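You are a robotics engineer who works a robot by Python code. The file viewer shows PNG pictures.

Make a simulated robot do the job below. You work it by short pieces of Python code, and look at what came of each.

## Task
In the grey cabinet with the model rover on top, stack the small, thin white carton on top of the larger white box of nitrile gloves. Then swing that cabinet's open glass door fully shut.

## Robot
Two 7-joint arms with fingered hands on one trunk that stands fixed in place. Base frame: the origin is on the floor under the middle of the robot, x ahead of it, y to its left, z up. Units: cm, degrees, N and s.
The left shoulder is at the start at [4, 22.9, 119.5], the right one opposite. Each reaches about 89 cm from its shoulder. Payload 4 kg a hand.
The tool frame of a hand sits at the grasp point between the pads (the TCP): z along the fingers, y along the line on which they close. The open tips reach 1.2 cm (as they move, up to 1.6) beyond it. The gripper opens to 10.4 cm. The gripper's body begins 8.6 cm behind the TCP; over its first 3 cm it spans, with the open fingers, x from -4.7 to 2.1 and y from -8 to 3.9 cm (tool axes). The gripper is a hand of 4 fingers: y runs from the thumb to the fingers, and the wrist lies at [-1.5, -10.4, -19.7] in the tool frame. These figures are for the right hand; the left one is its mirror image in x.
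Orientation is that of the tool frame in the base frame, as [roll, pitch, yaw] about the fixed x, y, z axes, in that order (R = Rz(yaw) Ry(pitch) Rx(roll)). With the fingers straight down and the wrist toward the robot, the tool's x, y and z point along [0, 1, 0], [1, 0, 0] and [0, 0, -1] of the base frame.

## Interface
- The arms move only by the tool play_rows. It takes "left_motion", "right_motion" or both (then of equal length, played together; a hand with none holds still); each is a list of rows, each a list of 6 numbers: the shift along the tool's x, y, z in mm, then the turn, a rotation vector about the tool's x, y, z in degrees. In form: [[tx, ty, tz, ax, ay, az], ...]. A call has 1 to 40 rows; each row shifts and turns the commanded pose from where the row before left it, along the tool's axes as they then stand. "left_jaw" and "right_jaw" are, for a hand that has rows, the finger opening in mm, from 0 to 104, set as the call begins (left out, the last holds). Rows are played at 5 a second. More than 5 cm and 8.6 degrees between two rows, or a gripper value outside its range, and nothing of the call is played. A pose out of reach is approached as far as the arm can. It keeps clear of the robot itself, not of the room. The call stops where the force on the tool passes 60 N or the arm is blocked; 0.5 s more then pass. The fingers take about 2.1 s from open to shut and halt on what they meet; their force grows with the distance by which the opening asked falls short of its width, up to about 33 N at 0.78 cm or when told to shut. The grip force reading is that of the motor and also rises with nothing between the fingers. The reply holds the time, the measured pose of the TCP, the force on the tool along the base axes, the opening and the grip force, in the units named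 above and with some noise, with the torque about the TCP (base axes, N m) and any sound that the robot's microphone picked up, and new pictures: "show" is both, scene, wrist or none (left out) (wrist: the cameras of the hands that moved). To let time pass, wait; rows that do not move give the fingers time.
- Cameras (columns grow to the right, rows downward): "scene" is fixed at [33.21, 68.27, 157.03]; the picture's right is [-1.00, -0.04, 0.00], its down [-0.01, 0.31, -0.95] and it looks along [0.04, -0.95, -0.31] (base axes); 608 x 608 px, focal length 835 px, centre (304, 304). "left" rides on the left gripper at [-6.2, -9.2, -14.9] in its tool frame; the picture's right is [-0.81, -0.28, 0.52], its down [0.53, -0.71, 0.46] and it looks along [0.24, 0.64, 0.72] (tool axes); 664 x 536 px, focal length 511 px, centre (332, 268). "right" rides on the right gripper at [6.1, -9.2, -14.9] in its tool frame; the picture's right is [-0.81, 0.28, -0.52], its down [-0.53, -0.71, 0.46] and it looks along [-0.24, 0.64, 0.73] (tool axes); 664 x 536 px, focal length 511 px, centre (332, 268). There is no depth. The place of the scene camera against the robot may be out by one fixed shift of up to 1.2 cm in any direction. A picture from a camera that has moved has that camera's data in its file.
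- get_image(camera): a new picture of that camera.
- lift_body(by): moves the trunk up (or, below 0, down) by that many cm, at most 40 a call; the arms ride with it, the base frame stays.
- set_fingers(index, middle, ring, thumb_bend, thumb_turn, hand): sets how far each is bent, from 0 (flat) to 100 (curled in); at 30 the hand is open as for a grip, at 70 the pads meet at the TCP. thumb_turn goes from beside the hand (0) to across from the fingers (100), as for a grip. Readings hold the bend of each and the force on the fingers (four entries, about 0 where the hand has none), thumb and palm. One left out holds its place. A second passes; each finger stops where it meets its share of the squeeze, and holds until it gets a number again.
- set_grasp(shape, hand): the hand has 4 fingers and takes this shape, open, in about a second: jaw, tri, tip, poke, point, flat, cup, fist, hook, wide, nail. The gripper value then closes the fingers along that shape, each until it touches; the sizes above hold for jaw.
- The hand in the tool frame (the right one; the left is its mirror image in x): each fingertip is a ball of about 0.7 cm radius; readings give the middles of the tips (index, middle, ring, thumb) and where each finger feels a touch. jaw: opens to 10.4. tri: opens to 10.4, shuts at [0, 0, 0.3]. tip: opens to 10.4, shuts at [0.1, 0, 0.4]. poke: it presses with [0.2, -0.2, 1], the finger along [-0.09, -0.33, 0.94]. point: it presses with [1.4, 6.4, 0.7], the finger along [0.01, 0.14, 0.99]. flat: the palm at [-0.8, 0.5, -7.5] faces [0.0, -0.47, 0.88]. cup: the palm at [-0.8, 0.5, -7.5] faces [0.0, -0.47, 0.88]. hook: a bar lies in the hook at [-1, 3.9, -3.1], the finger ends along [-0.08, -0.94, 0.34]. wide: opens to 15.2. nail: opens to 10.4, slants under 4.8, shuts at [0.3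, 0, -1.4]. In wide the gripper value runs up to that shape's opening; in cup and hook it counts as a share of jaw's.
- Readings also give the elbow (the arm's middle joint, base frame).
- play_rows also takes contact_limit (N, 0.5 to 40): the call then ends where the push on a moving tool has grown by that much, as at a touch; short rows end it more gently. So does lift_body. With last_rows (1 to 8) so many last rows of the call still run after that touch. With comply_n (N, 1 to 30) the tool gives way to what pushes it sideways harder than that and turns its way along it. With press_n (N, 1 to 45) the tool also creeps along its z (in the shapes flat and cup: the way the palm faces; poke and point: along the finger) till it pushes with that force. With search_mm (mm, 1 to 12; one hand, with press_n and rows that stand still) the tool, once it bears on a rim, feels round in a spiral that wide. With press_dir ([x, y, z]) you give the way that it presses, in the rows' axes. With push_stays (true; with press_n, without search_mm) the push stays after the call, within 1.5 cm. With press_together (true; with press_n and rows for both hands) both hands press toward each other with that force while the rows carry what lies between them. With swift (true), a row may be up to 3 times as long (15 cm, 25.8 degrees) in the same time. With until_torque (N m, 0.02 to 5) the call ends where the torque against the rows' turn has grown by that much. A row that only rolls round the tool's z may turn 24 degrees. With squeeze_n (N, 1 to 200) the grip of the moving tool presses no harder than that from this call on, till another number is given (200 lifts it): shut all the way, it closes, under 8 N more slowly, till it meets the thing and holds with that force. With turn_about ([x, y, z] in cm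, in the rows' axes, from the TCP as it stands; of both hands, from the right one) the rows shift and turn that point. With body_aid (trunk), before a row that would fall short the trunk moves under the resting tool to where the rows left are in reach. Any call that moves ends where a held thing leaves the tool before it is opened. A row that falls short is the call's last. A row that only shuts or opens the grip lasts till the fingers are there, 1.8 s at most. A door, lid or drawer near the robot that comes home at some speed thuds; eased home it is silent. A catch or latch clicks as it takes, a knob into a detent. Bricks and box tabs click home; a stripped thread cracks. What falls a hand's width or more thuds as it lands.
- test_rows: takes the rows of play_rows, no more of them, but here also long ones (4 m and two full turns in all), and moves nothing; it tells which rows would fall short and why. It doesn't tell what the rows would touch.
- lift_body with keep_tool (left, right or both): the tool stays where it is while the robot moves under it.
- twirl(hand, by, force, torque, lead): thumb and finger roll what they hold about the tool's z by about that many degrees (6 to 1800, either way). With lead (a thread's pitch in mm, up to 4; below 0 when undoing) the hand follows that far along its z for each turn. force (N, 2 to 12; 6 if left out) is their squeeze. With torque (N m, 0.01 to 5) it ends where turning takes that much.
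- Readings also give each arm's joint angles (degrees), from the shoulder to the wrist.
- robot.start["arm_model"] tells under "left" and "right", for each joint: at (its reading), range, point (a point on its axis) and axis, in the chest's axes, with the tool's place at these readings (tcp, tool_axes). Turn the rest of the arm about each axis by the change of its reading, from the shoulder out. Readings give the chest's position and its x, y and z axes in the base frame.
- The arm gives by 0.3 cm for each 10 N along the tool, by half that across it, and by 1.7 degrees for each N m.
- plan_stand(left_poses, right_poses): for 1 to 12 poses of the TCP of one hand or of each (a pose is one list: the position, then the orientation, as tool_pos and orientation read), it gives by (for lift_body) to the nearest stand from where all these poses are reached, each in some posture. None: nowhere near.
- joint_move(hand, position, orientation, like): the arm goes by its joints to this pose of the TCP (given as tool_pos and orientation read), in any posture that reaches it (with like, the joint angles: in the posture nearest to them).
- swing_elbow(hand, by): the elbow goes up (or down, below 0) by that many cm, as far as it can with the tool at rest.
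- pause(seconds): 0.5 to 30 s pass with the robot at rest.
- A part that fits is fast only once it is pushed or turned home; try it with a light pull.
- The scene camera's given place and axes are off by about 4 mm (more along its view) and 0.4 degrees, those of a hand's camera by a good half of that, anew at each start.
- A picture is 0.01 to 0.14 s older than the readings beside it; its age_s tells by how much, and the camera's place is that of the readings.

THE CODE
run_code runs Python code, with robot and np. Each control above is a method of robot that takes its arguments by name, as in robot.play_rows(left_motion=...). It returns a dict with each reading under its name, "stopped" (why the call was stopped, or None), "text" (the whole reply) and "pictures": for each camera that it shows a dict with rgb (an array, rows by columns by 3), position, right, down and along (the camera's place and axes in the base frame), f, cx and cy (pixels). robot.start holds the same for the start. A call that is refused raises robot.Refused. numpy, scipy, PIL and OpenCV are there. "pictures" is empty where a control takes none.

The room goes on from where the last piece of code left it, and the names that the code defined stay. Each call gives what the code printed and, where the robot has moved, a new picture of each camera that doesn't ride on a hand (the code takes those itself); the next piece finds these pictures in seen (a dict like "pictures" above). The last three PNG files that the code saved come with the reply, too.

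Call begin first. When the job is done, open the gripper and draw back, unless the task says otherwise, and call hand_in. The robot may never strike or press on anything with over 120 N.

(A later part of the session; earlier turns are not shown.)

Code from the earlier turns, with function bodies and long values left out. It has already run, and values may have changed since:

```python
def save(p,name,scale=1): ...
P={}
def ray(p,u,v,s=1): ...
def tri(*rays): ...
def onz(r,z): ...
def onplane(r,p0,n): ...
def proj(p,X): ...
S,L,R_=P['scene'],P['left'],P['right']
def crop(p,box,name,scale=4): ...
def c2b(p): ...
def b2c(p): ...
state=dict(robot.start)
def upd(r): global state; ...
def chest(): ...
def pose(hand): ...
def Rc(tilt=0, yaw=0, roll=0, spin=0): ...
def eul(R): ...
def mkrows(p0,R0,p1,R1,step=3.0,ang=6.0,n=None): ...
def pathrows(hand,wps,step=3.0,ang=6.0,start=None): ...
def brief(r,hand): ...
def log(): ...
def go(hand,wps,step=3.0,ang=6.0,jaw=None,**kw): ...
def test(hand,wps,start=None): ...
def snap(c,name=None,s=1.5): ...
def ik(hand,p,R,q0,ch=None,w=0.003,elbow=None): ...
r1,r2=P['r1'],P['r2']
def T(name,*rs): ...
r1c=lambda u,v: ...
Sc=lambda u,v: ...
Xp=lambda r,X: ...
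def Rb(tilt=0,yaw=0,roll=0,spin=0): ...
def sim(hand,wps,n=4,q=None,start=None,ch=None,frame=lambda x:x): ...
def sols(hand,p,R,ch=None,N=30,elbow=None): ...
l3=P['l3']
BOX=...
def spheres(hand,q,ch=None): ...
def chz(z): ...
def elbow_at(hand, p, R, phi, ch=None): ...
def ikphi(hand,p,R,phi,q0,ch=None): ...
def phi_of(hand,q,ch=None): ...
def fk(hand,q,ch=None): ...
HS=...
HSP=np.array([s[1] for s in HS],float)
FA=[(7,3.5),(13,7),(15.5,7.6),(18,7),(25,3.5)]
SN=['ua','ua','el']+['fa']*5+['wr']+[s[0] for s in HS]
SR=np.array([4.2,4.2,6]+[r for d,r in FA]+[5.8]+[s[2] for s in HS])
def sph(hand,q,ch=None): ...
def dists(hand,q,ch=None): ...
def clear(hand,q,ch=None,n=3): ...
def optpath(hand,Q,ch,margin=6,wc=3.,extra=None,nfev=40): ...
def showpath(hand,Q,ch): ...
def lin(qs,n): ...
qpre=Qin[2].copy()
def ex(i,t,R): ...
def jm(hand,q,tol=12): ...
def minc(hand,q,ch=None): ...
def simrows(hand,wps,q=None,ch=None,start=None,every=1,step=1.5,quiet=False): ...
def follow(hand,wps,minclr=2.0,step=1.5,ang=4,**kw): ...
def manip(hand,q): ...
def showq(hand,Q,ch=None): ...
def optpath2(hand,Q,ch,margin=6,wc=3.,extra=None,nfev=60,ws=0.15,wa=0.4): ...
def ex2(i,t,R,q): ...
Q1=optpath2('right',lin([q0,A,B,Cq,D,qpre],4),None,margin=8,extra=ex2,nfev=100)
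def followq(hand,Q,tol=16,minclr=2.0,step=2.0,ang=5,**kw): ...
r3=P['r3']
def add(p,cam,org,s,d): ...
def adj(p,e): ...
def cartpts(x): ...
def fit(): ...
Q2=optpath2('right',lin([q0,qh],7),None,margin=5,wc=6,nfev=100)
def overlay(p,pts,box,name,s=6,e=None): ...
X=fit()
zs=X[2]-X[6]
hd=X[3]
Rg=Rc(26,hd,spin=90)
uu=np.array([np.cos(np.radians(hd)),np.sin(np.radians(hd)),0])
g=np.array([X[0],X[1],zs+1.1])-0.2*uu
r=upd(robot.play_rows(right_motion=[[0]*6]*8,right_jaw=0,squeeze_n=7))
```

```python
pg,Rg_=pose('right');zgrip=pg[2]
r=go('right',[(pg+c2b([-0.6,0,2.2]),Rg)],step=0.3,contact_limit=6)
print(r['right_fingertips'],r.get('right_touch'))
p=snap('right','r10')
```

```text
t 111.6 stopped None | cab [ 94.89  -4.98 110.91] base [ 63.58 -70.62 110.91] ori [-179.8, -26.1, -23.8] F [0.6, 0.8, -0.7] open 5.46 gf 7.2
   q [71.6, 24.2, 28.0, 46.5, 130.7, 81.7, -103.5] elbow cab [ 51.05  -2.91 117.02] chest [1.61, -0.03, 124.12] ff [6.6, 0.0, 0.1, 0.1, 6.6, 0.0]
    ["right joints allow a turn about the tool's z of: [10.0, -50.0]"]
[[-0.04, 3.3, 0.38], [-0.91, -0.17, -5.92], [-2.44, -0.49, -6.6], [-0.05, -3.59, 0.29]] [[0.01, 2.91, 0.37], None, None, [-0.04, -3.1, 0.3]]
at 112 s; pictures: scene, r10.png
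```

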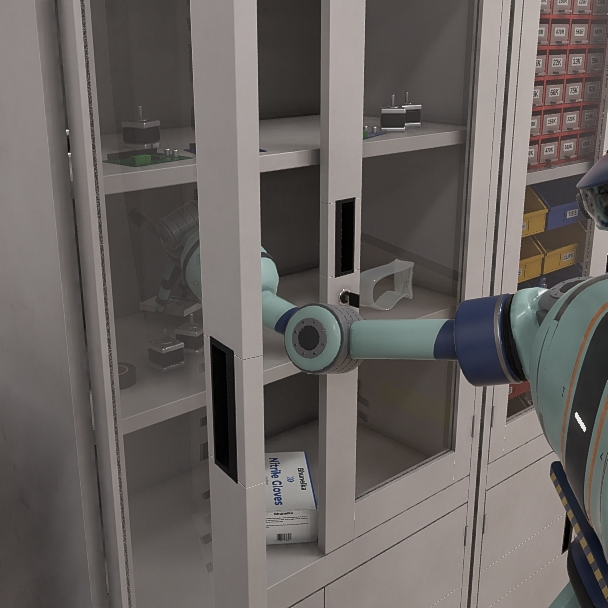

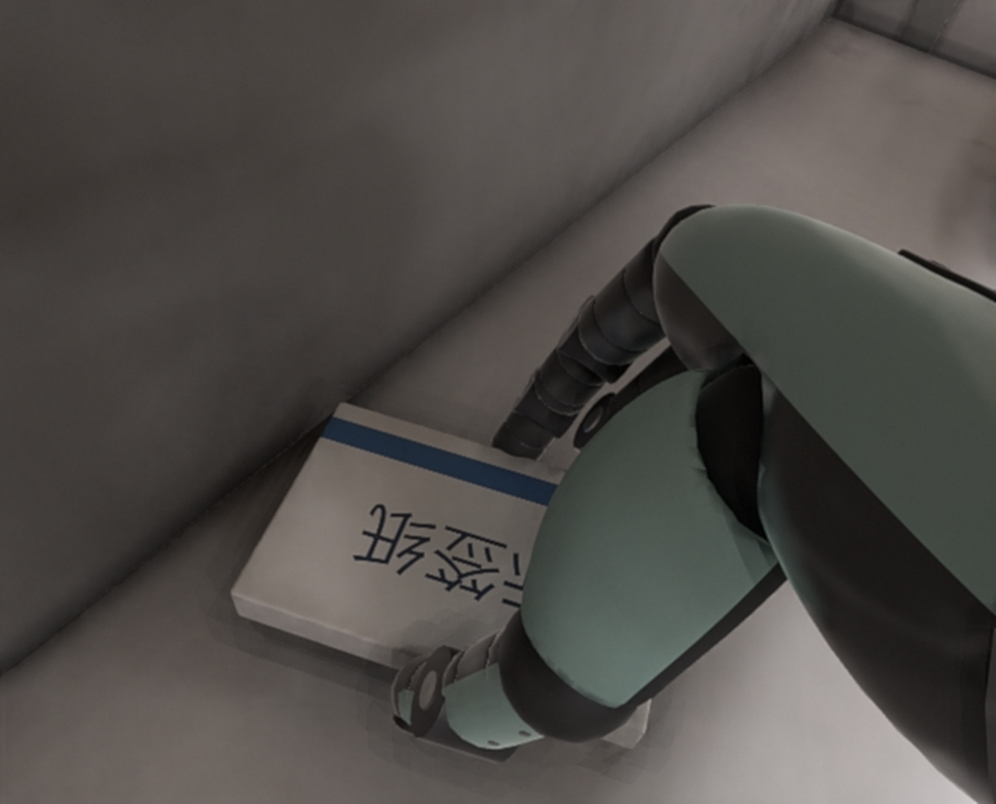

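```python
BOX.pop('carton',None)
HS0=list(HS)
def sethand(extra):
    global HS,HSP,SN,SR
    HS=HS0+extra;HSP=np.array([s[1] for s in HS],float)
    SN=['ua','ua','el']+['fa']*5+['wr']+[s[0] for s in HS];SR=np.array([4.2,4.2,6]+[r for d,r in FA]+[5.8]+[s[2] for s in HS])
th=np.radians(26);fw=np.array([np.cos(th),0,np.sin(th)]);dn=np.array([-np.sin(th),0,np.cos(th)])
CART=[('crt',list(0.55*dn+(0.1+a)*fw+np.array([0,b,0])),0.8) for a in(-4.3,0,4.3) for b in(-2.6,2.6)]
sethand(CART)
BOX['mid']=([65.3,-50,104.6],[103,27,107.7])
q0=np.array(state['right_joint angles'])
cands=[]
for p_,th_,hd_,ro in [([53,-2,118],60,0,0),([53,-1,115],55,0,0),([54,-2,112],50,5,0),([53,-3,120],62,-10,-15),([53,-3,120],62,-10,15)]:
    q,e,ee,d=ikphi('right',c2b(p_),Rc(th_,hd_,roll=ro,spin=90),0,qpre);print(p_,np.round(q),round(e,1),round(d,1),clear('right',q));cands.append(q)
showq('right',Q1[15:])
```

```text
[53, -2, 118] [  30.   -4.   -8.  144.   87.  114. -102.] 0.6 25.6 crt/rdoor 8.6, ixt/key 9.2, ixt/rdoor 9.7
[53, -1, 115] [  27.   -7.   -7.  143.   88.  115. -101.] 0.0 26.8 el/self 8.0, crt/rdoor 9.2, ixt/key 9.9
[54, -2, 112] [  23.   -6.   -2.  144.   97.  115. -103.] 0.6 25.6 el/self 7.2, crt/mid 7.8, crt/rdoor 8.2
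[53, -3, 120] [  29.   -5.   -9.  138.   75.  106. -105.] 0.0 29.7 crt/rdoor 8.0, wr/ldoor 8.6, ixt/key 8.9
[53, -3, 120] [ 38.  -9.  -2. 143.  83. 115. -95.] 0.0 26.8 crt/rdoor 7.3, crt/key 8.0, ixt/key 8.7
[  23    9    0  136   63   90 -101] sv 0.52 phi 8 tcp [ 53. -12. 128.] wr [ 43.   8. 122.] el [35. -5. 94.] crt/rdoor 4.6, tht/rdoor 6.7, crt/key 8.2
[  26    4   -2  135   67   89 -102] sv 0.51 phi 4 tcp [ 54.  -8. 127.] wr [ 42.  10. 123.] el [34. -1. 94.] crt/rdoor 5.3, tht/rdoor 8.3, ixt/rdoor 8.9
[  30   -1   -3  133   72   88 -103] sv 0.51 phi 0 tcp [ 56.  -5. 127.] wr [ 41.  12. 124.] el [33.  2. 95.] crt/rdoor 5.5, ixt/rdoor 7.1, crt/top 8.0
[  32   -5   -2  131   78   88 -104] sv 0.50 phi -3 tcp [ 58.  -2. 126.] wr [ 41.  13. 126.] el [32.  5. 97.] ixt/rdoor 6.8, crt/top 7.3, crt/rdoor 7.8
[  35   -9    0  129   84   87 -105] sv 0.49 phi -7 tcp [ 60.   0. 125.] wr [ 42.  13. 127.] el [32.  7. 98.] wr/ldoor 7.4, ixt/rdoor 7.7, crt/top 7.9
[  38  -12    4  127   91   87 -106] sv 0.48 phi -12 tcp [ 63.   3. 124.] wr [ 43.  13. 128.] el [31.  9. 99.] wr/ldoor 7.2, fa/ldoor 7.6, cam/ldoor 8.7
at 112 s; pictures: none, as the robot has not moved
```

```python
qo=np.array([28,1,-7,136,73,98,-104.]);showq('right',[qo])
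init=np.vstack([q0,Q2[6],Q2[5],Q2[4],Q2[3],Q2[2],Q2[1],Q2[0],[46,13,3,99,108,93,-103],[44,9,2,106,105,94,-105],[42,5,2,113,101,95,-105],[40,2,-1,120,99,98,-105],[36,2,-4,127,90,99,-105],[32,1,-6,132,82,99,-105],qo])
def ex3(i,t,R,q): return np.array([0.15*(phi_of('right',q)-0)])
Q3=optpath2('right',init,None,margin=5.5,wc=6,extra=ex3,nfev=100)
W=[fk('right',q)[:2] for q in Q3[1:]];simrows('right',W)
```

```text
[  28    1   -7  136   73   98 -104] sv 0.52 phi 4 tcp [ 54.  -5. 124.] wr [ 40.  11. 124.] el [33.  1. 95.] crt/rdoor 6.1, ixt/rdoor 8.4, ixt/key 9.1
[  64   19   16   60  119   82 -101] e 0.0 phi -5 tcp [ 92.  -2. 116.] wr [ 76.   9. 127.] el [ 50.   1. 112.] crt/back 4.0, wr/top 4.2, crt/m2 4.2 min 1.9
[  58   16    8   71  110   83 -100] e 0.0 phi 1 tcp [ 88.   1. 121.] wr [ 71.  14. 127.] el [ 48.   2. 109.] fa/mid 4.2, wr/top 4.4, crt/m2s 4.7 min 4.1
[ 53  16   5  82 105  86 -99] e 0.0 phi 5 tcp [ 84.   0. 124.] wr [ 67.  14. 126.] el [ 47.   1. 106.] fa/mid 4.3, wr/lwall 4.8, wr/top 5.0 min 4.1
[ 48  16   3  90 100  88 -99] e 0.0 phi 8 tcp [ 81.  -1. 124.] wr [ 64.  14. 125.] el [ 46.  -0. 104.] fa/mid 4.9, wr/lwall 5.0, h/top 5.1 min 4.4
[  44   15    2   96   97   91 -100] e 0.0 phi 9 tcp [ 77.  -1. 125.] wr [ 61.  14. 125.] el [ 45.  -1. 102.] wr/lwall 5.2, h/top 5.3, cam/top 5.8 min 5.1
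[  42   14    1  102   93   93 -100] e 0.0 phi 10 tcp [ 74.  -2. 125.] wr [ 58.  14. 124.] el [ 43.  -1. 101.] h/top 5.5, wr/lwall 5.7, cam/top 6.0 min 5.3
[  39   13    0  107   91   95 -101] e 0.0 phi 10 tcp [ 71.  -2. 125.] wr [ 56.  14. 124.] el [ 42.  -1. 100.] h/top 5.9, cam/top 6.2, ixm/top 6.3 min 5.7
[  37   12   -2  111   88   97 -102] e 0.0 phi 10 tcp [ 68.  -2. 125.] wr [ 53.  14. 124.] el [41. -1. 99.] wr/ldoor 6.3, crt/rdoor 6.4, ixt/rdoor 6.5 min 6.3
[  36   11   -3  116   86   98 -103] e 0.0 phi 10 tcp [ 66.  -2. 124.] wr [ 51.  14. 124.] el [40. -1. 98.] ixt/rdoor 5.7, ixm/rdoor 6.3, wr/ldoor 6.3 min 5.7
[  34    9   -4  120   84  100 -103] e 0.0 phi 10 tcp [ 63.  -2. 124.] wr [ 48.  14. 124.] el [39. -1. 97.] ixt/rdoor 5.4, ixm/rdoor 6.5, wr/ldoor 6.5 min 5.4
[  33    8   -6  124   81  101 -104] e 0.0 phi 9 tcp [ 61.  -3. 124.] wr [ 46.  14. 124.] el [38. -1. 97.] ixt/rdoor 5.2, crt/rdoor 6.5, wr/ldoor 6.9 min 5.2
[  31    7   -7  128   79  102 -105] e 0.0 phi 9 tcp [ 59.  -3. 124.] wr [ 44.  13. 124.] el [37. -1. 96.] ixt/rdoor 5.7, crt/rdoor 6.1, wr/ldoor 7.5 min 5.4
[  30    7   -8  132   77  103 -105] e 0.0 phi 9 tcp [ 57.  -4. 124.] wr [ 42.  12. 124.] el [36. -1. 96.] crt/rdoor 5.7, ixt/rdoor 6.9, wr/ldoor 8.3 min 5.7
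[  29    6  -10  136   74  103 -106] e 0.0 phi 9 tcp [ 54.  -5. 124.] wr [ 40.  11. 124.] el [36. -1. 95.] crt/rdoor 6.1, ixt/rdoor 8.4, ixt/key 9.1 min 5.8
at 112 s; pictures: none, as the robot has not moved
```

```python
ok=followq('right',[(Q3[0]+Q3[1])/2]+list(Q3[1:5]),tol=20,minclr=1.8,step=1.0,ang=3,contact_limit=5)
print(state['right_opening'],state['right_finger forces'])
p=snap('right','r11')
```

```text
t 113.2 None [  67   21   22   54  124   82 -103] phi -12 tcp [ 93.8  -4.  113.2] err 0.2 F [1.4, -0.8, -0.9] crt/back 2.5, crt/mid 3.6, wr/top 3.7
t 115.2 None [  64   18   16   60  118   82 -101] phi -6 tcp [ 92.3  -1.7 116. ] err 0.2 F [-0.4, -0.5, -0.7] crt/back 4.1, crt/m2 4.2, wr/top 4.3
t 118.5 None [  58   16    8   71  110   83 -100] phi 1 tcp [ 88.6   1.3 121.4] err 0.3 F [-1.0, 0.3, 0.7] wr/top 4.2, fa/mid 4.3, crt/m2s 4.9
t 121.0 None [  53   16    5   82  104   86 -100] phi 5 tcp [ 84.3   0.3 123.8] err 0.3 F [-0.2, -0.3, -0.2] fa/mid 4.4, wr/top 4.9, wr/lwall 4.9
t 122.9 None [ 48  16   3  90 101  88 -99] phi 8 tcp [ 80.8  -0.8 124.4] err 0.1 F [0.3, 0.2, 0.8] fa/mid 4.8, h/top 5.1, wr/lwall 5.2
5.46 [6.7, 0.0, 0.0, 0.1, 6.9, 0.0]
at 123 s; pictures: scene, r11.png
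```

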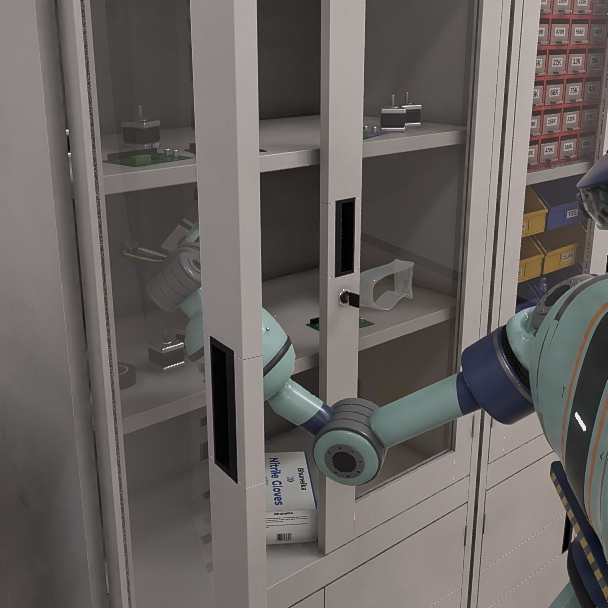

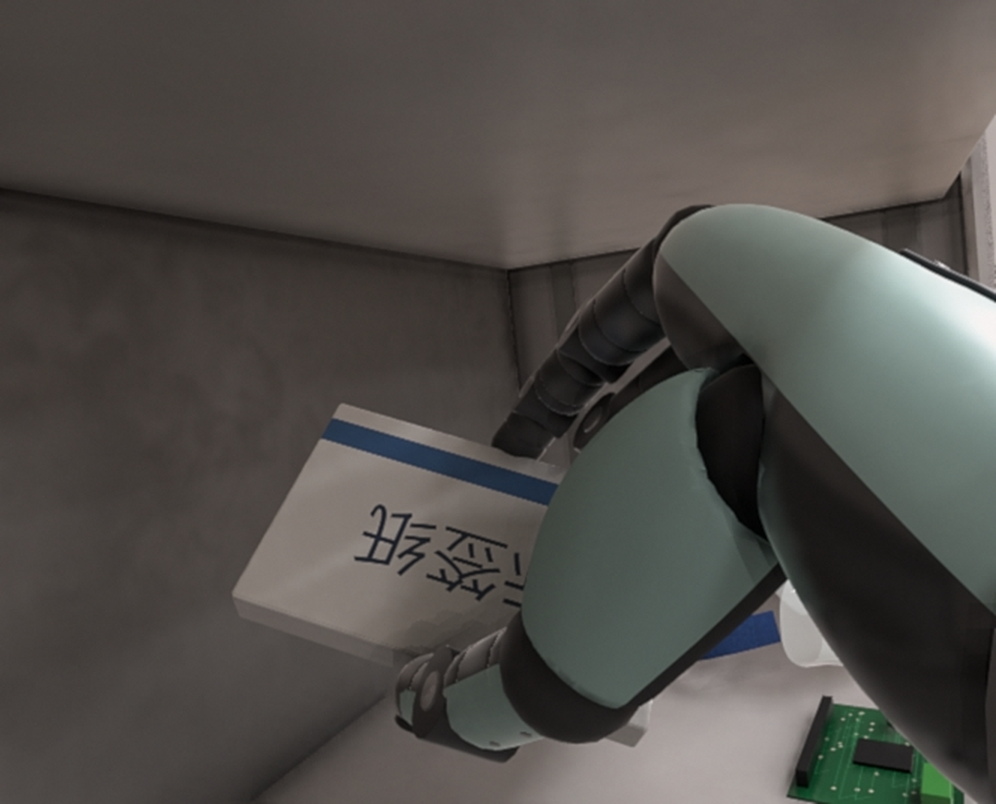

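```python
ok=followq('right',list(Q3[5:]),tol=20,minclr=2.5,step=1.0,ang=3,contact_limit=5)
print(state['right_opening'],state['right_finger forces'])
p=snap('right','r12')
```

```text
t 124.8 None [  45   16    2   96   97   91 -100] phi 9 tcp [ 77.4  -1.5 124.7] err 0.1 F [-0.2, 0.9, -0.9] h/top 5.1, wr/lwall 5.3, cam/top 5.7
t 126.6 None [  42   14    1  102   93   93 -100] phi 9 tcp [ 74.   -1.7 124.8] err 0.1 F [0.0, 0.0, -0.1] h/top 5.4, wr/lwall 5.6, cam/top 5.9
t 128.1 None [  40   13    0  106   90   95 -101] phi 9 tcp [ 71.2  -1.8 124.6] err 0.1 F [0.8, 0.5, -0.4] h/top 5.9, cam/top 6.1, wr/ldoor 6.3
t 129.6 None [  37   12   -2  112   89   96 -102] phi 10 tcp [ 68.4  -1.7 124.6] err 0.1 F [-0.6, -0.1, 0.2] wr/ldoor 6.4, crt/rdoor 6.4, ixm/rdoor 6.5
t 131.2 None [  36   10   -3  116   86   98 -103] phi 10 tcp [ 65.8  -2.1 124.5] err 0.2 F [0.1, -0.8, -0.6] ixt/rdoor 5.6, ixm/rdoor 6.2, crt/rdoor 6.3
t 132.5 None [  34    9   -4  120   83  100 -103] phi 9 tcp [ 63.4  -2.2 124.1] err 0.1 F [0.9, -0.3, 0.0] ixt/rdoor 5.4, wr/ldoor 6.4, ixm/rdoor 6.5
t 134.0 None [  33    8   -6  124   81  101 -104] phi 9 tcp [ 60.9  -2.6 124.2] err 0.1 F [0.3, 0.5, 0.0] ixt/rdoor 5.2, crt/rdoor 6.4, wr/ldoor 6.9
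t 135.3 None [  32    7   -7  128   79  102 -104] phi 9 tcp [ 58.8  -3.2 124.1] err 0.1 F [-0.3, -0.1, 0.0] ixt/rdoor 5.7, crt/rdoor 6.1, wr/ldoor 7.4
t 136.7 None [  30    6   -8  132   77  103 -106] phi 9 tcp [ 56.5  -4.3 124. ] err 0.1 F [-0.2, -0.8, -0.8] crt/rdoor 5.7, ixt/rdoor 6.9, wr/ldoor 8.5
t 138.2 None [  29    6  -10  136   74  103 -106] phi 9 tcp [ 54.5  -5.2 124.1] err 0.1 F [-0.4, -0.2, -1.1] crt/rdoor 6.0, ixt/rdoor 8.3, ixt/key 9.2
5.43 [6.8, 0.0, 0.0, 0.0, 6.9, 0.0]
at 138 s; pictures: scene, r12.png
```

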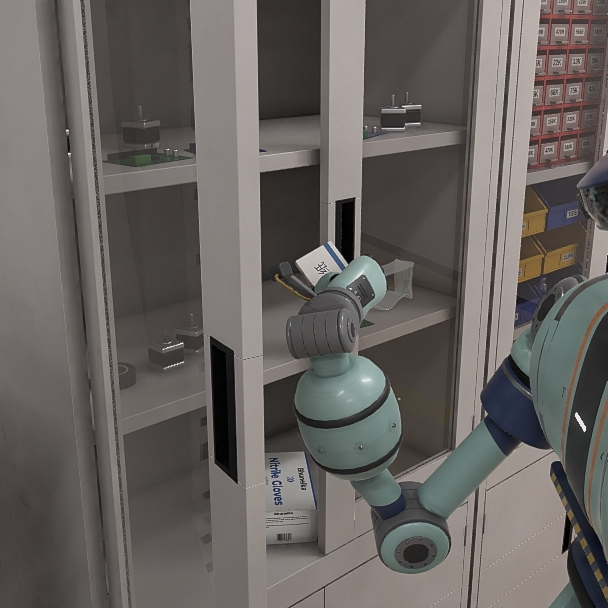

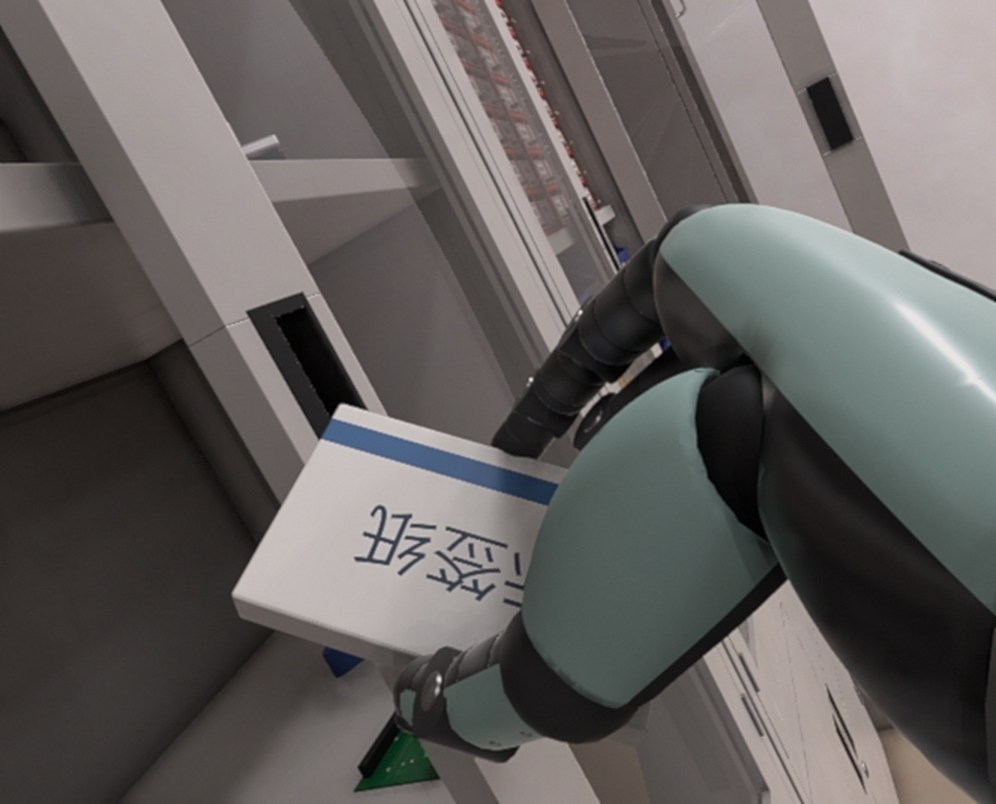

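```python
crop(r2,(90,345,270,505),'c1.png',6)
crop(r1,(45,345,230,505),'c2.png',6)
crop(l3,(525,235,630,345),'c3.png',8)
```

```text
at 138 s; pictures: c1.png, c2.png, c3.png
```

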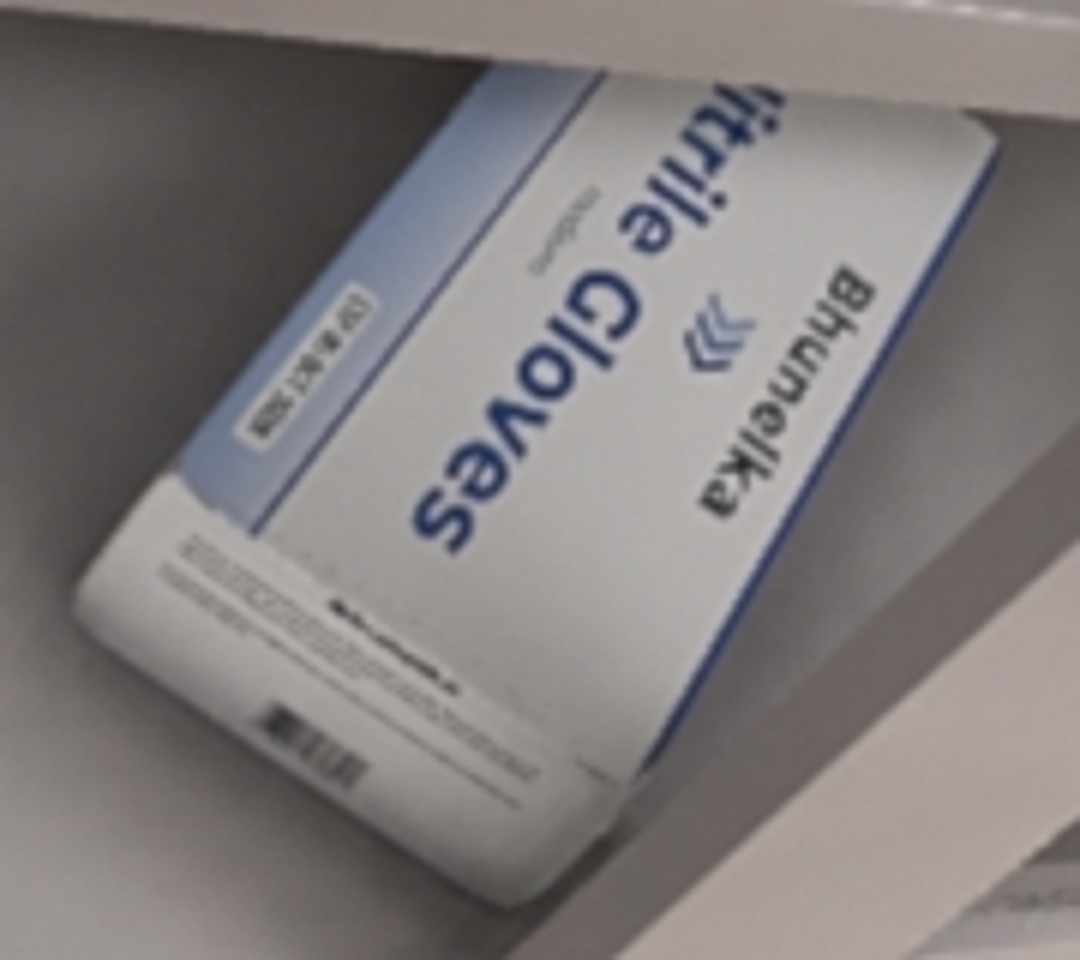

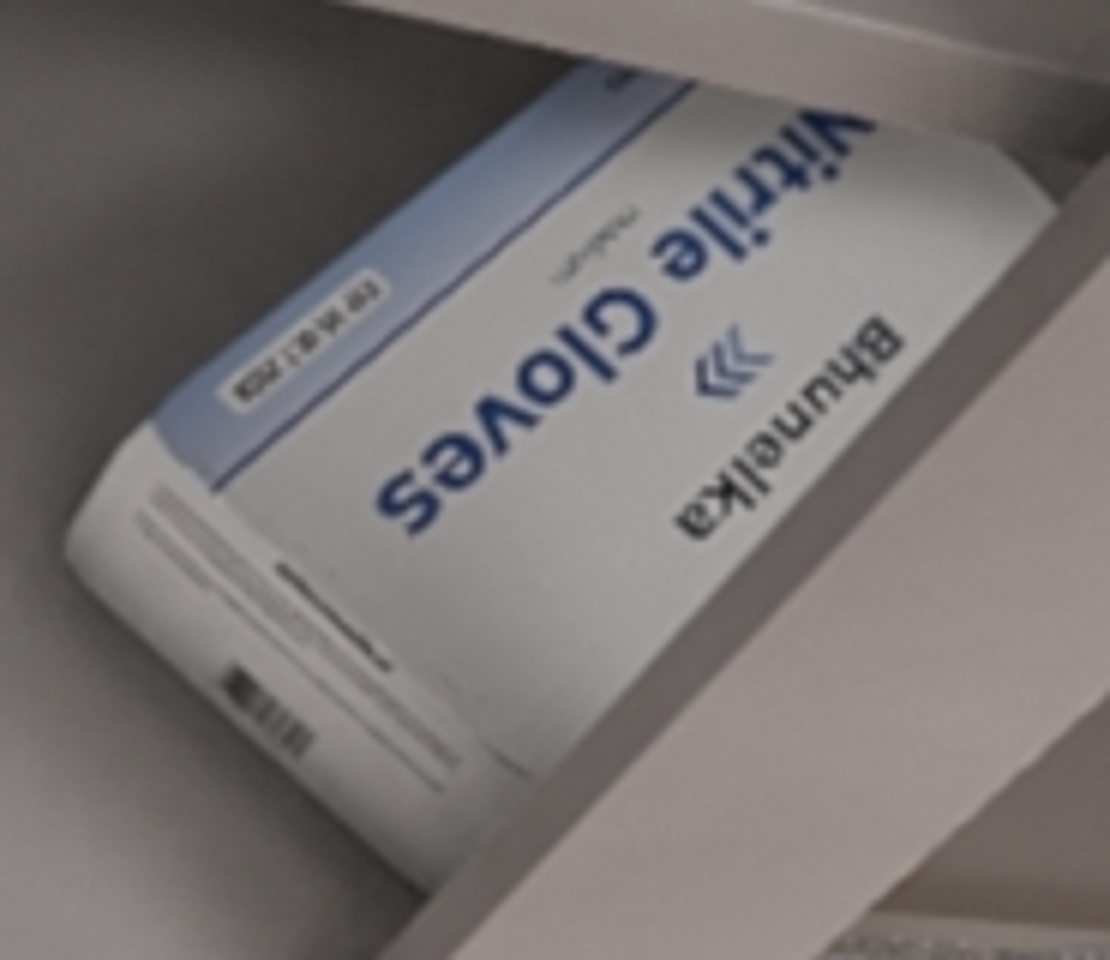

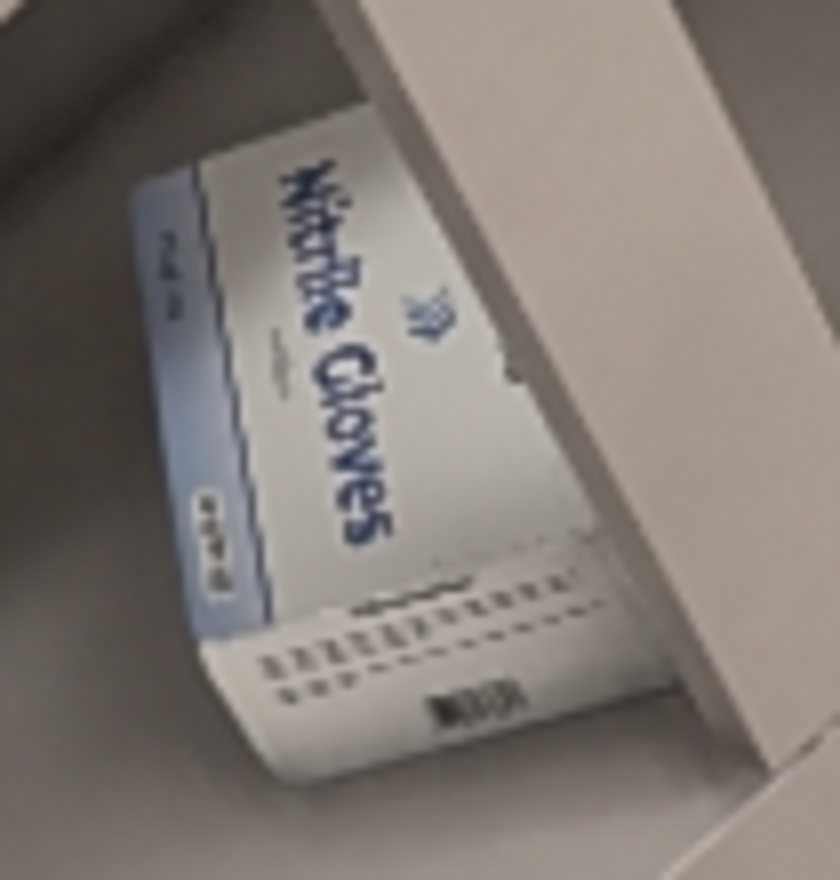

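```python
eR,eS=X[13:19],X[19:25]
g2=lambda u,v:ray(adj(r2,eR),90+u/6,345+v/6);g1=lambda u,v:ray(adj(r1,eR),45+u/6,345+v/6);g3=lambda u,v:ray(l3,525+u/8,235+v/8);gs=lambda u,v:ray(adj(S,eS),240+u/6,420+v/6)
T('chevron',g2(718,337),g1(730,367),g3(427,315),gs(302,354))
T('chevron R only',g2(718,337),g1(730,367))
T('near left',g2(173,470),g1(152,418),g3(198,645))
T('line end',g2(252,534),g1(212,492),g3(272,622))
T('near right',g2(638,782),gs(465,540))
T('far right',g2(1003,140),gs(390,188))
T('barcode',g2(313,745),g1(267,712),g3(477,705),gs(265,701))
for z in [77.5,78.3]:
    cs=[b2c(onz(r,z)) for r in [g2(173,470),g2(638,782),g2(1003,140),g3(130,185)]];print(z,cs,np.mean(cs,0),(cs[0]+cs[2])/2)
T('door edge front',ray(adj(r3,eR),618,86,1.5),ray(adj(P['r12'],eR),248,314,1.5),ray(adj(S,eS),672,407,2))
T('door edge back',ray(adj(r3,eR),561,109,1.5),ray(adj(P['r12'],eR),190,345,1.5),ray(adj(S,eS),641,405,2))
T('door corner',ray(l3,931,497,1.5),ray(adj(r1,eR),155,787,1.5),ray(adj(r2,eR),249,792,1.5),ray(adj(S,eS),650,1108,2))
print([Xp(ray(adj(r2,eR),*uv,1.5),65.8) for uv in[(2,474),(2,505),(400,548)]])
```

```text
chevron [ 77.55 -17.72  78.02] [0.18, 0.14, 0.37, 0.21]
chevron R only [ 78.   -18.14  76.98] [0.01, 0.01]
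near left [73.54 -5.04 78.57] [0.24, 0.1, 0.14]
line end [71.95 -6.49 78.95] [0.29, 0.06, 0.25]
near right [ 67.25 -14.67  77.41] [0.01, 0.01]
far right [ 83.71 -26.73  77.88] [0.01, 0.01]
barcode [70.21 -9.74 72.9 ] [0.14, 0.11, 0.29, 0.18]
77.5 [array([74.02, -5.16, 77.5 ]), array([ 67.21, -14.61,  77.5 ]), array([ 83.97, -26.98,  77.5 ]), array([ 91.82, -18.35,  77.5 ])] [ 79.25 -16.28  77.5 ] [ 78.99 -16.07  77.5 ]
78.3 [array([73.61, -4.88, 78.3 ]), array([ 66.9 , -14.21,  78.3 ]), array([ 83.43, -26.41,  78.3 ]), array([ 90.87, -17.93,  78.3 ])] [ 78.7  -15.86  78.3 ] [ 78.52 -15.65  78.3 ]
door edge front [ 63.06 -14.21 131.98] [0.04, 0.04, 0.06]
door edge back [ 64.92 -12.85 132.  ] [0.07, 0.06, 0.02]
door corner [ 63.18 -12.85  71.59] [0.21, 0.24, 0.09, 0.19]
[array([ 65.8 ,  12.37, 107.52]), array([ 65.8 ,  11.94, 105.31]), array([ 65.8 ,  -8.3 , 105.23])]
at 138 s; pictures: none, as the robot has not moved
```

```python
BOX['rdoor']=([62.6,-60,72],[65.3,-12.5,180]);BOX['mid']=([65.3,-50,105],[103,27,107.7]);BOX['low']=([62.6,-60,0],[103,27,72])
BOX['glove']=([67,-27,70],[91,-5,78.2])
def clear2(hand,q,ch=None,n=3,skip=('glove',)):
    D=dists(hand,q,ch)[0];names=list(BOX)+['self']
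    for s in skip:D[:,names.index(s)]=99
    res=[];sn=set()
    for k in np.argsort(D,axis=None):
        i,j=divmod(k,D.shape[1])
        if (SN[i],names[j]) not in sn: sn.add((SN[i],names[j]));res.append('%s/%s %.1f'%(SN[i],names[j],D[i,j]))
        if len(res)==n:break
    return ', '.join(res)
pl=c2b([78.6,-15.7,79.6])
for cz in [100,108,116]:
  for hd_ in [-5,-20,-36]:
    for phi in [-30,-15,0]:
        q,e,ee,d=ikphi('right',pl,Rc(26,hd_,spin=90),phi,np.array([58,11,44,79,102,103,-93.]),chz(cz))
        print(cz,hd_,phi,np.round(q).astype(int),round(e,1),round(ee,1),clear2('right',q,chz(cz)))
```

```text
100 -5 -30 [  50    7   47   92  111   93 -106] 0.0 0.0 wr/mid 2.5, h/rdoor 3.0, wr/rdoor 3.3
100 -5 -15 [  43   15   37   92  122  103 -101] 0.0 0.0 fa/rdoor 2.4, wr/mid 2.5, h/rdoor 3.0
100 -5 0 [ 38  23  28  92 134 111 -94] 0.0 0.0 fa/rdoor 0.1, wr/mid 2.5, h/rdoor 3.0
100 -20 -30 [ 54   9  45  82 103  99 -90] 0.0 0.0 wr/mid 2.5, wr/m2 4.4, h/rdoor 4.6
100 -20 -15 [ 48  16  35  82 115 109 -86] 0.0 0.0 wr/mid 2.5, fa/rdoor 2.9, wr/m2 4.4
100 -20 0 [ 44  22  28  82 124 115 -83] 0.0 1.5 fa/rdoor 1.1, wr/mid 2.5, wr/m2 4.4
100 -36 -30 [ 59  13  44  69  99 108 -73] 0.0 0.0 wr/mid 2.5, wr/m2 3.5, fa/rdoor 4.8
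100 -36 -15 [ 54  19  34  69 110 115 -71] 0.0 0.6 wr/mid 2.5, fa/rdoor 3.2, wr/m2 3.5
100 -36 0 [ 54  19  34  69 110 115 -71] 0.1 4.8 wr/mid 2.6, fa/rdoor 3.2, wr/m2 3.6
108 -5 -30 [ 44   4  50  89 114  86 -98] 0.0 0.0 wr/mid 2.5, h/rdoor 3.0, wr/rdoor 3.3
108 -5 -15 [ 36  11  40  89 125  96 -93] 0.0 0.0 wr/mid 2.5, fa/rdoor 2.6, h/rdoor 3.0
108 -5 0 [ 30  20  31  89 136 104 -86] 0.0 0.0 fa/rdoor 0.6, wr/mid 2.5, h/rdoor 3.0
108 -20 -30 [ 47   7  49  79 107  94 -82] 0.0 0.0 wr/mid 2.5, wr/m2 4.4, h/rdoor 4.6
108 -20 -15 [ 41  14  38  79 119 103 -78] 0.0 0.0 wr/mid 2.5, fa/rdoor 3.0, wr/m2 4.4
108 -20 0 [ 36  22  27  79 132 111 -72] 0.0 0.0 fa/rdoor 0.7, wr/mid 2.5, wr/m2 4.4
108 -36 -30 [ 52  12  47  66 103 103 -65] 0.0 0.0 wr/mid 2.5, wr/m2 3.5, fa/rdoor 4.5
108 -36 -15 [ 47  18  36  66 116 111 -62] 0.0 0.0 wr/mid 2.5, fa/rdoor 2.7, wr/m2 3.5
108 -36 0 [ 45  21  29  66 125 115 -59] 0.0 1.7 fa/rdoor 1.6, wr/mid 2.5, wr/m2 3.5
116 -5 -30 [ 39   3  53  83 116  79 -90] 0.0 0.0 wr/mid 2.5, h/rdoor 3.0, wr/rdoor 3.3
116 -5 -15 [ 31   9  43  83 127  88 -85] 0.0 0.0 wr/mid 2.5, fa/rdoor 2.9, h/rdoor 3.0
116 -5 0 [ 26  17  32  83 138  95 -78] 0.0 0.0 fa/rdoor 1.1, wr/mid 2.5, h/rdoor 3.0
116 -20 -30 [ 43   6  52  72 110  88 -73] 0.0 0.0 wr/mid 2.5, wr/m2 4.4, fa/rdoor 4.5
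116 -20 -15 [ 37  12  40  72 122  96 -69] 0.0 0.0 wr/mid 2.5, fa/rdoor 2.8, wr/m2 4.4
116 -20 0 [ 32  19  29  72 134 103 -63] 0.0 0.0 fa/rdoor 1.0, wr/mid 2.5, wr/m2 4.4
116 -36 -30 [ 48  12  50  58 107  97 -55] 0.0 0.0 fa/mid 2.2, wr/mid 2.5, wr/m2 3.5
116 -36 -15 [ 43  17  38  58 120 104 -52] 0.0 0.0 fa/rdoor 2.4, wr/mid 2.5, fa/mid 2.7
116 -36 0 [ 39  23  26  58 135 110 -47] 0.0 0.0 fa/rdoor 0.7, wr/mid 2.5, fa/mid 2.8
at 138 s; pictures: none, as the robot has not moved
```

```python
cz=106;chp=chz(cz);q0=np.array(state['right_joint angles'])
print([clear('right',q0,chz(z),2) for z in [120,115,110,106]])
Rpl=Rc(26,-22,spin=90);plc=np.array([77.8,-15.0,79.3])
qe,e,ee,d=ikphi('right',c2b(plc+[0,0,1.3]),Rpl,-20,np.array([47,7,49,79,107,94,-82.]),chp);showq('right',[qe],chp)
m1_=ikphi('right',c2b([56,0,90]),Rc(50,-10,spin=90),0,q0,chp)[0];m2_=ikphi('right',c2b([72,-3,84]),Rc(40,-15,spin=90),-10,q0,chp)[0]
def ex4(i,t,R,q): return np.array([0.3*max(0,8-q[1])])
Q4=optpath2('right',lin([q0,m1_,m2_,qe],5),chp,margin=5.5,wc=6,extra=ex4,nfev=150);showq('right',Q4,chp)
W=[fk('right',q,chp)[:2] for q in Q4[1:]];simrows('right',W,q=q0,ch=chp)
```

```text
['crt/rdoor 6.4, ixt/key 7.1', 'crt/rdoor 6.4, ixt/key 6.7', 'crt/rdoor 6.4, crt/mid 6.8', 'crt/mid 5.8, crt/rdoor 6.4']
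[ 45  11  40  81 112 104 -81] sv 0.42 phi -19 tcp [ 78. -15.  81.] wr [72. -2. 98.] el [44. -1. 84.] crt/glove 1.0, ixt/glove 1.4, tht/glove 1.5
[  29    6  -10  136   74  103 -106] sv 0.52 phi 9 tcp [ 54.  -5. 106.] wr [ 39.  11. 106.] el [36. -1. 77.] crt/mid 5.8, crt/rdoor 6.4, tht/mid 8.5
[  25    7  -10  132   74  104 -104] sv 0.54 phi 10 tcp [ 55.  -5. 103.] wr [ 41.  12. 103.] el [34. -3. 76.] crt/mid 5.0, crt/rdoor 6.6, wr/ldoor 8.3
[  21    7  -10  128   74  105 -103] sv 0.56 phi 10 tcp [ 56.  -4. 101.] wr [ 42.  13. 100.] el [33. -5. 75.] crt/mid 5.2, crt/rdoor 7.0, wr/ldoor 7.2
[  19    8  -10  124   74  105 -101] sv 0.56 phi 10 tcp [57. -3. 98.] wr [43. 14. 97.] el [32. -6. 74.] crt/mid 5.0, wr/ldoor 6.4, crt/rdoor 7.5
[  17    9   -9  120   75  104 -100] sv 0.55 phi 11 tcp [59. -2. 96.] wr [45. 15. 94.] el [32. -7. 74.] crt/mid 5.2, wr/ldoor 5.9, ixt/rdoor 7.5
[ 17  10  -8 115  75 102 -98] sv 0.53 phi 12 tcp [61. -2. 95.] wr [46. 15. 91.] el [33. -8. 74.] wr/ldoor 5.7, crt/mid 5.7, cam/ldoor 7.2
[ 17  11  -7 110  77 100 -96] sv 0.51 phi 13 tcp [63. -2. 94.] wr [49. 15. 90.] el [33. -8. 74.] wr/ldoor 5.7, crt/mid 6.6, ixm/mid 6.7
[ 18  13  -6 105  78  98 -95] sv 0.49 phi 15 tcp [66. -2. 93.] wr [51. 15. 88.] el [34. -8. 75.] ixm/mid 5.6, wr/ldoor 6.1, cam/lwall 6.2
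[ 19  14  -4 101  80  96 -93] sv 0.47 phi 16 tcp [68. -2. 93.] wr [54. 14. 87.] el [35. -9. 75.] ixm/mid 5.3, cam/lwall 6.2, crt/rdoor 6.5
[ 21  15  -2  96  81  93 -91] sv 0.45 phi 16 tcp [71. -3. 92.] wr [57. 13. 87.] el [37. -9. 76.] ixm/mid 5.7, crt/rdoor 5.8, h/mid 6.3
[ 23  17   1  92  84  92 -89] sv 0.43 phi 16 tcp [74. -5. 92.] wr [60. 12. 87.] el [38. -9. 77.] crt/rdoor 5.9, ixm/mid 6.0, ring/rdoor 6.3
[ 25  17   5  88  87  91 -87] sv 0.42 phi 14 tcp [77. -7. 92.] wr [63. 10. 88.] el [39. -8. 77.] ring/rdoor 6.1, h/rdoor 6.2, ixm/mid 6.4
[ 29  18  10  85  90  91 -86] sv 0.41 phi 11 tcp [ 79. -10.  91.] wr [66.  8. 89.] el [41. -7. 79.] h/rdoor 5.3, ring/rdoor 6.7, h/mid 6.7
[ 33  17  17  82  96  93 -84] sv 0.40 phi 4 tcp [ 80. -14.  89.] wr [69.  5. 92.] el [42. -6. 80.] h/rdoor 5.0, fa/rdoor 6.5, crt/glove 6.9
[ 38  15  27  81 102  97 -83] sv 0.41 phi -4 tcp [ 80. -16.  86.] wr [71.  2. 95.] el [43. -4. 81.] wr/mid 4.4, crt/glove 4.5, h/rdoor 4.8
[ 45  11  40  81 112 104 -81] sv 0.42 phi -19 tcp [ 78. -15.  81.] wr [72. -2. 98.] el [44. -1. 84.] crt/glove 1.0, ixt/glove 1.4, tht/glove 1.5
[  25    7  -10  132   74  104 -104] e 0.0 phi 10 tcp [ 55.  -5. 103.] wr [ 41.  12. 103.] el [34. -3. 76.] crt/mid 5.0, crt/rdoor 6.6, wr/ldoor 8.3 min 5.0
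[  21    7  -10  128   74  105 -103] e 0.0 phi 10 tcp [ 56.  -4. 101.] wr [ 42.  13. 100.] el [33. -5. 75.] crt/mid 5.2, crt/rdoor 7.0, wr/ldoor 7.2 min 4.9
[  19    8  -10  124   74  105 -101] e 0.0 phi 10 tcp [57. -3. 98.] wr [43. 14. 97.] el [32. -6. 74.] crt/mid 5.0, wr/ldoor 6.4, crt/rdoor 7.5 min 5.0
[  17    9  -10  120   75  104 -100] e 0.0 phi 11 tcp [59. -2. 96.] wr [45. 15. 94.] el [32. -7. 74.] crt/mid 5.2, wr/ldoor 5.9, ixt/rdoor 7.5 min 5.0
[ 17  11  -9 115  76 103 -98] e 0.0 phi 13 tcp [61. -2. 95.] wr [46. 15. 91.] el [33. -8. 74.] wr/ldoor 5.7, crt/mid 5.7, cam/ldoor 7.2 min 5.3
[ 17  12  -8 110  77 101 -97] e 0.0 phi 15 tcp [63. -2. 94.] wr [49. 15. 90.] el [34. -9. 74.] wr/ldoor 5.7, crt/mid 6.6, ixm/mid 6.7 min 5.7
[ 18  14  -7 105  79 100 -95] e 0.0 phi 17 tcp [66. -2. 93.] wr [51. 15. 88.] el [35. -9. 75.] ixm/mid 5.6, wr/ldoor 6.1, cam/lwall 6.2 min 5.6
[ 19  16  -6 101  81  98 -93] e 0.0 phi 18 tcp [68. -2. 93.] wr [54. 14. 87.] el [36. -9. 75.] ixm/mid 5.3, cam/lwall 6.2, crt/rdoor 6.5 min 5.3
[ 21  18  -4  96  84  96 -91] e 0.0 phi 19 tcp [71. -3. 92.] wr [57. 13. 87.] el [ 37. -10.  76.] ixm/mid 5.7, crt/rdoor 5.8, h/mid 6.3 min 5.5
[ 23  19  -1  92  86  95 -89] e 0.0 phi 20 tcp [74. -5. 92.] wr [60. 12. 87.] el [ 39. -10.  77.] crt/rdoor 5.9, ixm/mid 6.0, ring/rdoor 6.3 min 5.7
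[ 25  20   2  88  90  94 -88] e 0.0 phi 18 tcp [77. -7. 92.] wr [63. 10. 88.] el [ 40. -10.  78.] ring/rdoor 6.1, h/rdoor 6.2, ixm/mid 6.4 min 6.0
[ 28  21   7  85  94  94 -86] e 0.0 phi 15 tcp [ 79. -10.  91.] wr [66.  8. 89.] el [41. -9. 79.] h/rdoor 5.3, ring/rdoor 6.7, h/mid 6.7 min 5.3
[ 32  20  13  82 100  96 -84] e 0.0 phi 10 tcp [ 80. -14.  89.] wr [69.  5. 92.] el [42. -8. 80.] h/rdoor 5.0, fa/rdoor 5.6, fa/glove 6.6 min 4.9
[ 36  18  23  81 107 101 -82] e 0.0 phi 0 tcp [ 80. -16.  86.] wr [71.  2. 95.] el [43. -6. 81.] fa/rdoor 4.3, wr/mid 4.4, crt/glove 4.5 min 4.3
[ 43  14  35  81 117 108 -79] e 0.0 phi -14 tcp [ 78. -15.  81.] wr [72. -2. 98.] el [44. -3. 83.] crt/glove 1.0, ixt/glove 1.4, tht/glove 1.5 min 1.0
at 138 s; pictures: none, as the robot has not moved
```

```python
r=upd(robot.lift_body(by=cz-state['chest position'][2],contact_limit=6));brief(r,'right')
if not r['stopped']:
    ok=followq('right',list(Q4[1:8]),tol=20,minclr=3,step=1.0,ang=3,contact_limit=5)
print(state['right_opening'],state['right_finger forces'])
p=snap('right','r13')
```

```text
t 150.1 stopped None | cab [ 54.55  -5.13 105.99] base [ 34.94 -42.2  105.99] ori [124.6, -60.8, -10.8] F [0.1, 1.6, -0.3] open 5.43 gf 7.0
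   q [28.9, 6.5, -9.8, 135.4, 74.6, 103.8, -105.2] elbow cab [34.91 -2.03 77.47] chest [1.35, -0.11, 106.14] ff [6.6, 0.0, 0.1, 0.0, 6.9, 0.0]
t 151.6 None [  24    7  -10  133   74  104 -104] phi 10 tcp [ 54.9  -4.9 103.4] err 0.2 F [-0.2, -0.7, -0.1] crt/mid 5.2, crt/rdoor 6.4, ixt/rdoor 8.6
t 153.3 None [  21    7  -10  129   74  104 -103] phi 9 tcp [ 55.8  -3.9 100.7] err 0.2 F [0.3, -0.8, -0.5] crt/mid 5.3, crt/rdoor 6.7, wr/ldoor 7.7
t 154.9 None [  19    8  -10  125   74  104 -102] phi 10 tcp [57.1 -3.1 98.6] err 0.3 F [-0.9, -0.4, 0.1] crt/mid 4.8, wr/ldoor 6.9, crt/rdoor 7.0
t 156.5 None [  17    9   -9  120   75  104 -100] phi 11 tcp [58.7 -2.8 96.3] err 0.3 F [0.8, 0.4, -0.4] crt/mid 5.3, wr/ldoor 6.5, ixt/rdoor 7.0
t 157.9 None [ 17  11  -9 115  76 103 -98] phi 13 tcp [60.5 -2.  94.8] err 0.3 F [0.4, 1.2, -0.5] crt/mid 5.9, wr/ldoor 6.0, ixt/rdoor 6.9
t 159.4 None [ 16  12  -8 111  78 101 -96] phi 15 tcp [63.1 -1.8 94. ] err 0.2 F [-0.5, 0.5, -0.7] wr/ldoor 6.4, crt/mid 6.7, ixm/mid 6.7
t 160.9 None [ 18  13  -6 106  78  98 -95] phi 15 tcp [65.5 -2.1 93.2] err 0.2 F [-0.6, -0.4, -0.4] ixm/mid 5.7, crt/rdoor 6.4, wr/ldoor 6.7
5.46 [6.6, 0.0, 0.0, 0.1, 6.9, 0.0]
at 161 s; pictures: scene, r13.png
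```

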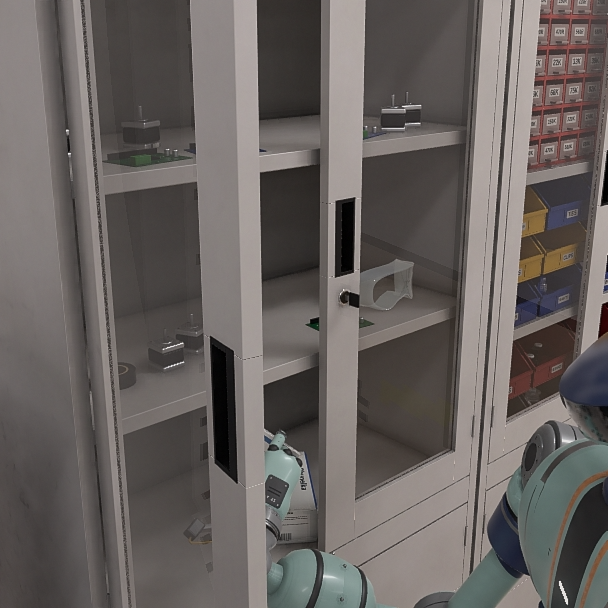

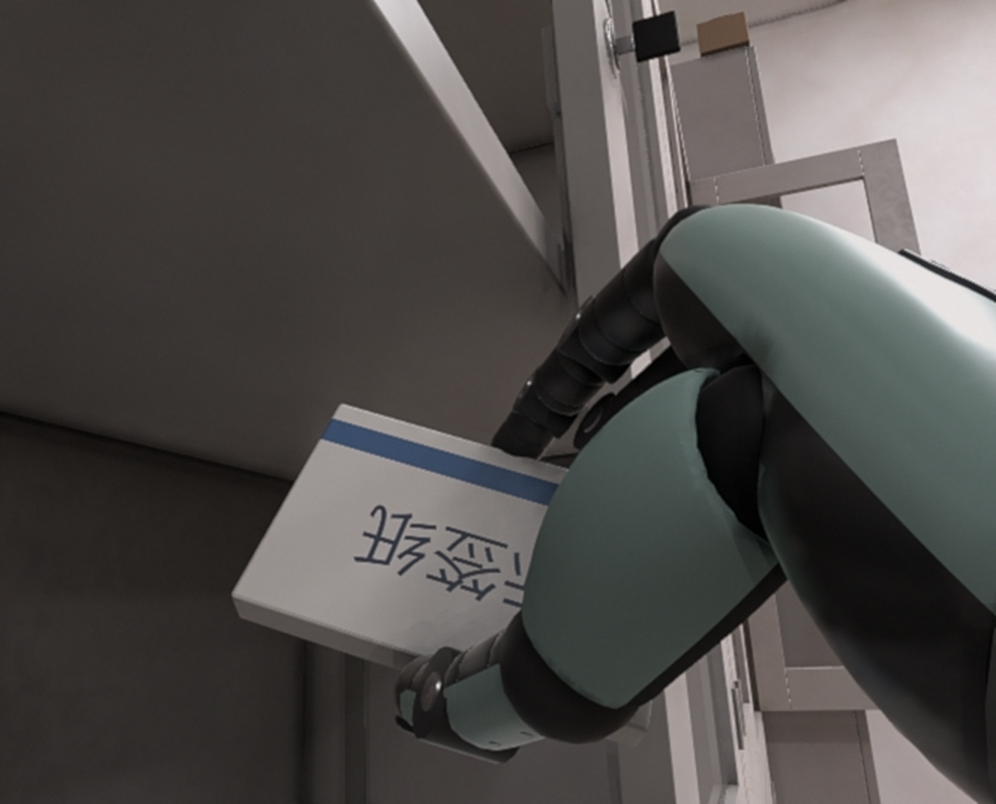

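```python
ok=followq('right',list(Q4[8:15]),tol=20,minclr=3,step=1.0,ang=3,contact_limit=5)
print(state['right_opening'],state['right_finger forces'])
p=snap('right','r14')
```

```text
t 162.7 None [ 19  15  -4 101  80  96 -93] phi 16 tcp [68.4 -2.4 92.7] err 0.1 F [-0.2, 0.3, -1.0] ixm/mid 5.3, crt/rdoor 6.1, cam/lwall 6.7
t 164.4 None [ 20  16  -2  97  82  94 -91] phi 17 tcp [71.3 -3.6 92.2] err 0.1 F [-0.1, 0.0, -0.1] crt/rdoor 5.3, ixm/mid 5.8, ring/rdoor 6.5
t 166.2 None [ 22  18   0  92  85  93 -89] phi 18 tcp [74.  -5.  91.8] err 0.2 F [0.1, 0.0, -1.1] crt/rdoor 5.5, ring/rdoor 5.9, ixm/mid 6.1
t 168.0 None [ 25  19   4  89  88  92 -88] phi 16 tcp [76.4 -7.6 91.4] err 0.1 F [0.0, 0.6, -0.9] h/rdoor 5.7, ring/rdoor 5.7, ixm/mid 6.4
t 170.0 None [ 28  20   8  85  93  93 -86] phi 13 tcp [ 78.6 -10.7  90.7] err 0.1 F [0.5, 0.0, -0.2] h/rdoor 4.9, ring/rdoor 6.5, h/mid 6.7
t 172.0 None [ 32  19  15  83  98  95 -84] phi 7 tcp [ 79.6 -14.2  89.2] err 0.3 F [0.6, -0.5, -0.5] h/rdoor 4.7, fa/rdoor 5.7, fa/glove 6.7
t 174.0 None [ 36  18  24  81 106 100 -82] phi 0 tcp [ 79.6 -16.7  85.7] err 0.2 F [0.6, -0.1, -0.2] fa/rdoor 4.1, crt/glove 4.3, wr/mid 4.5
5.43 [6.7, 0.0, 0.0, 0.1, 6.9, 0.0]
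at 174 s; pictures: scene, r14.png
```

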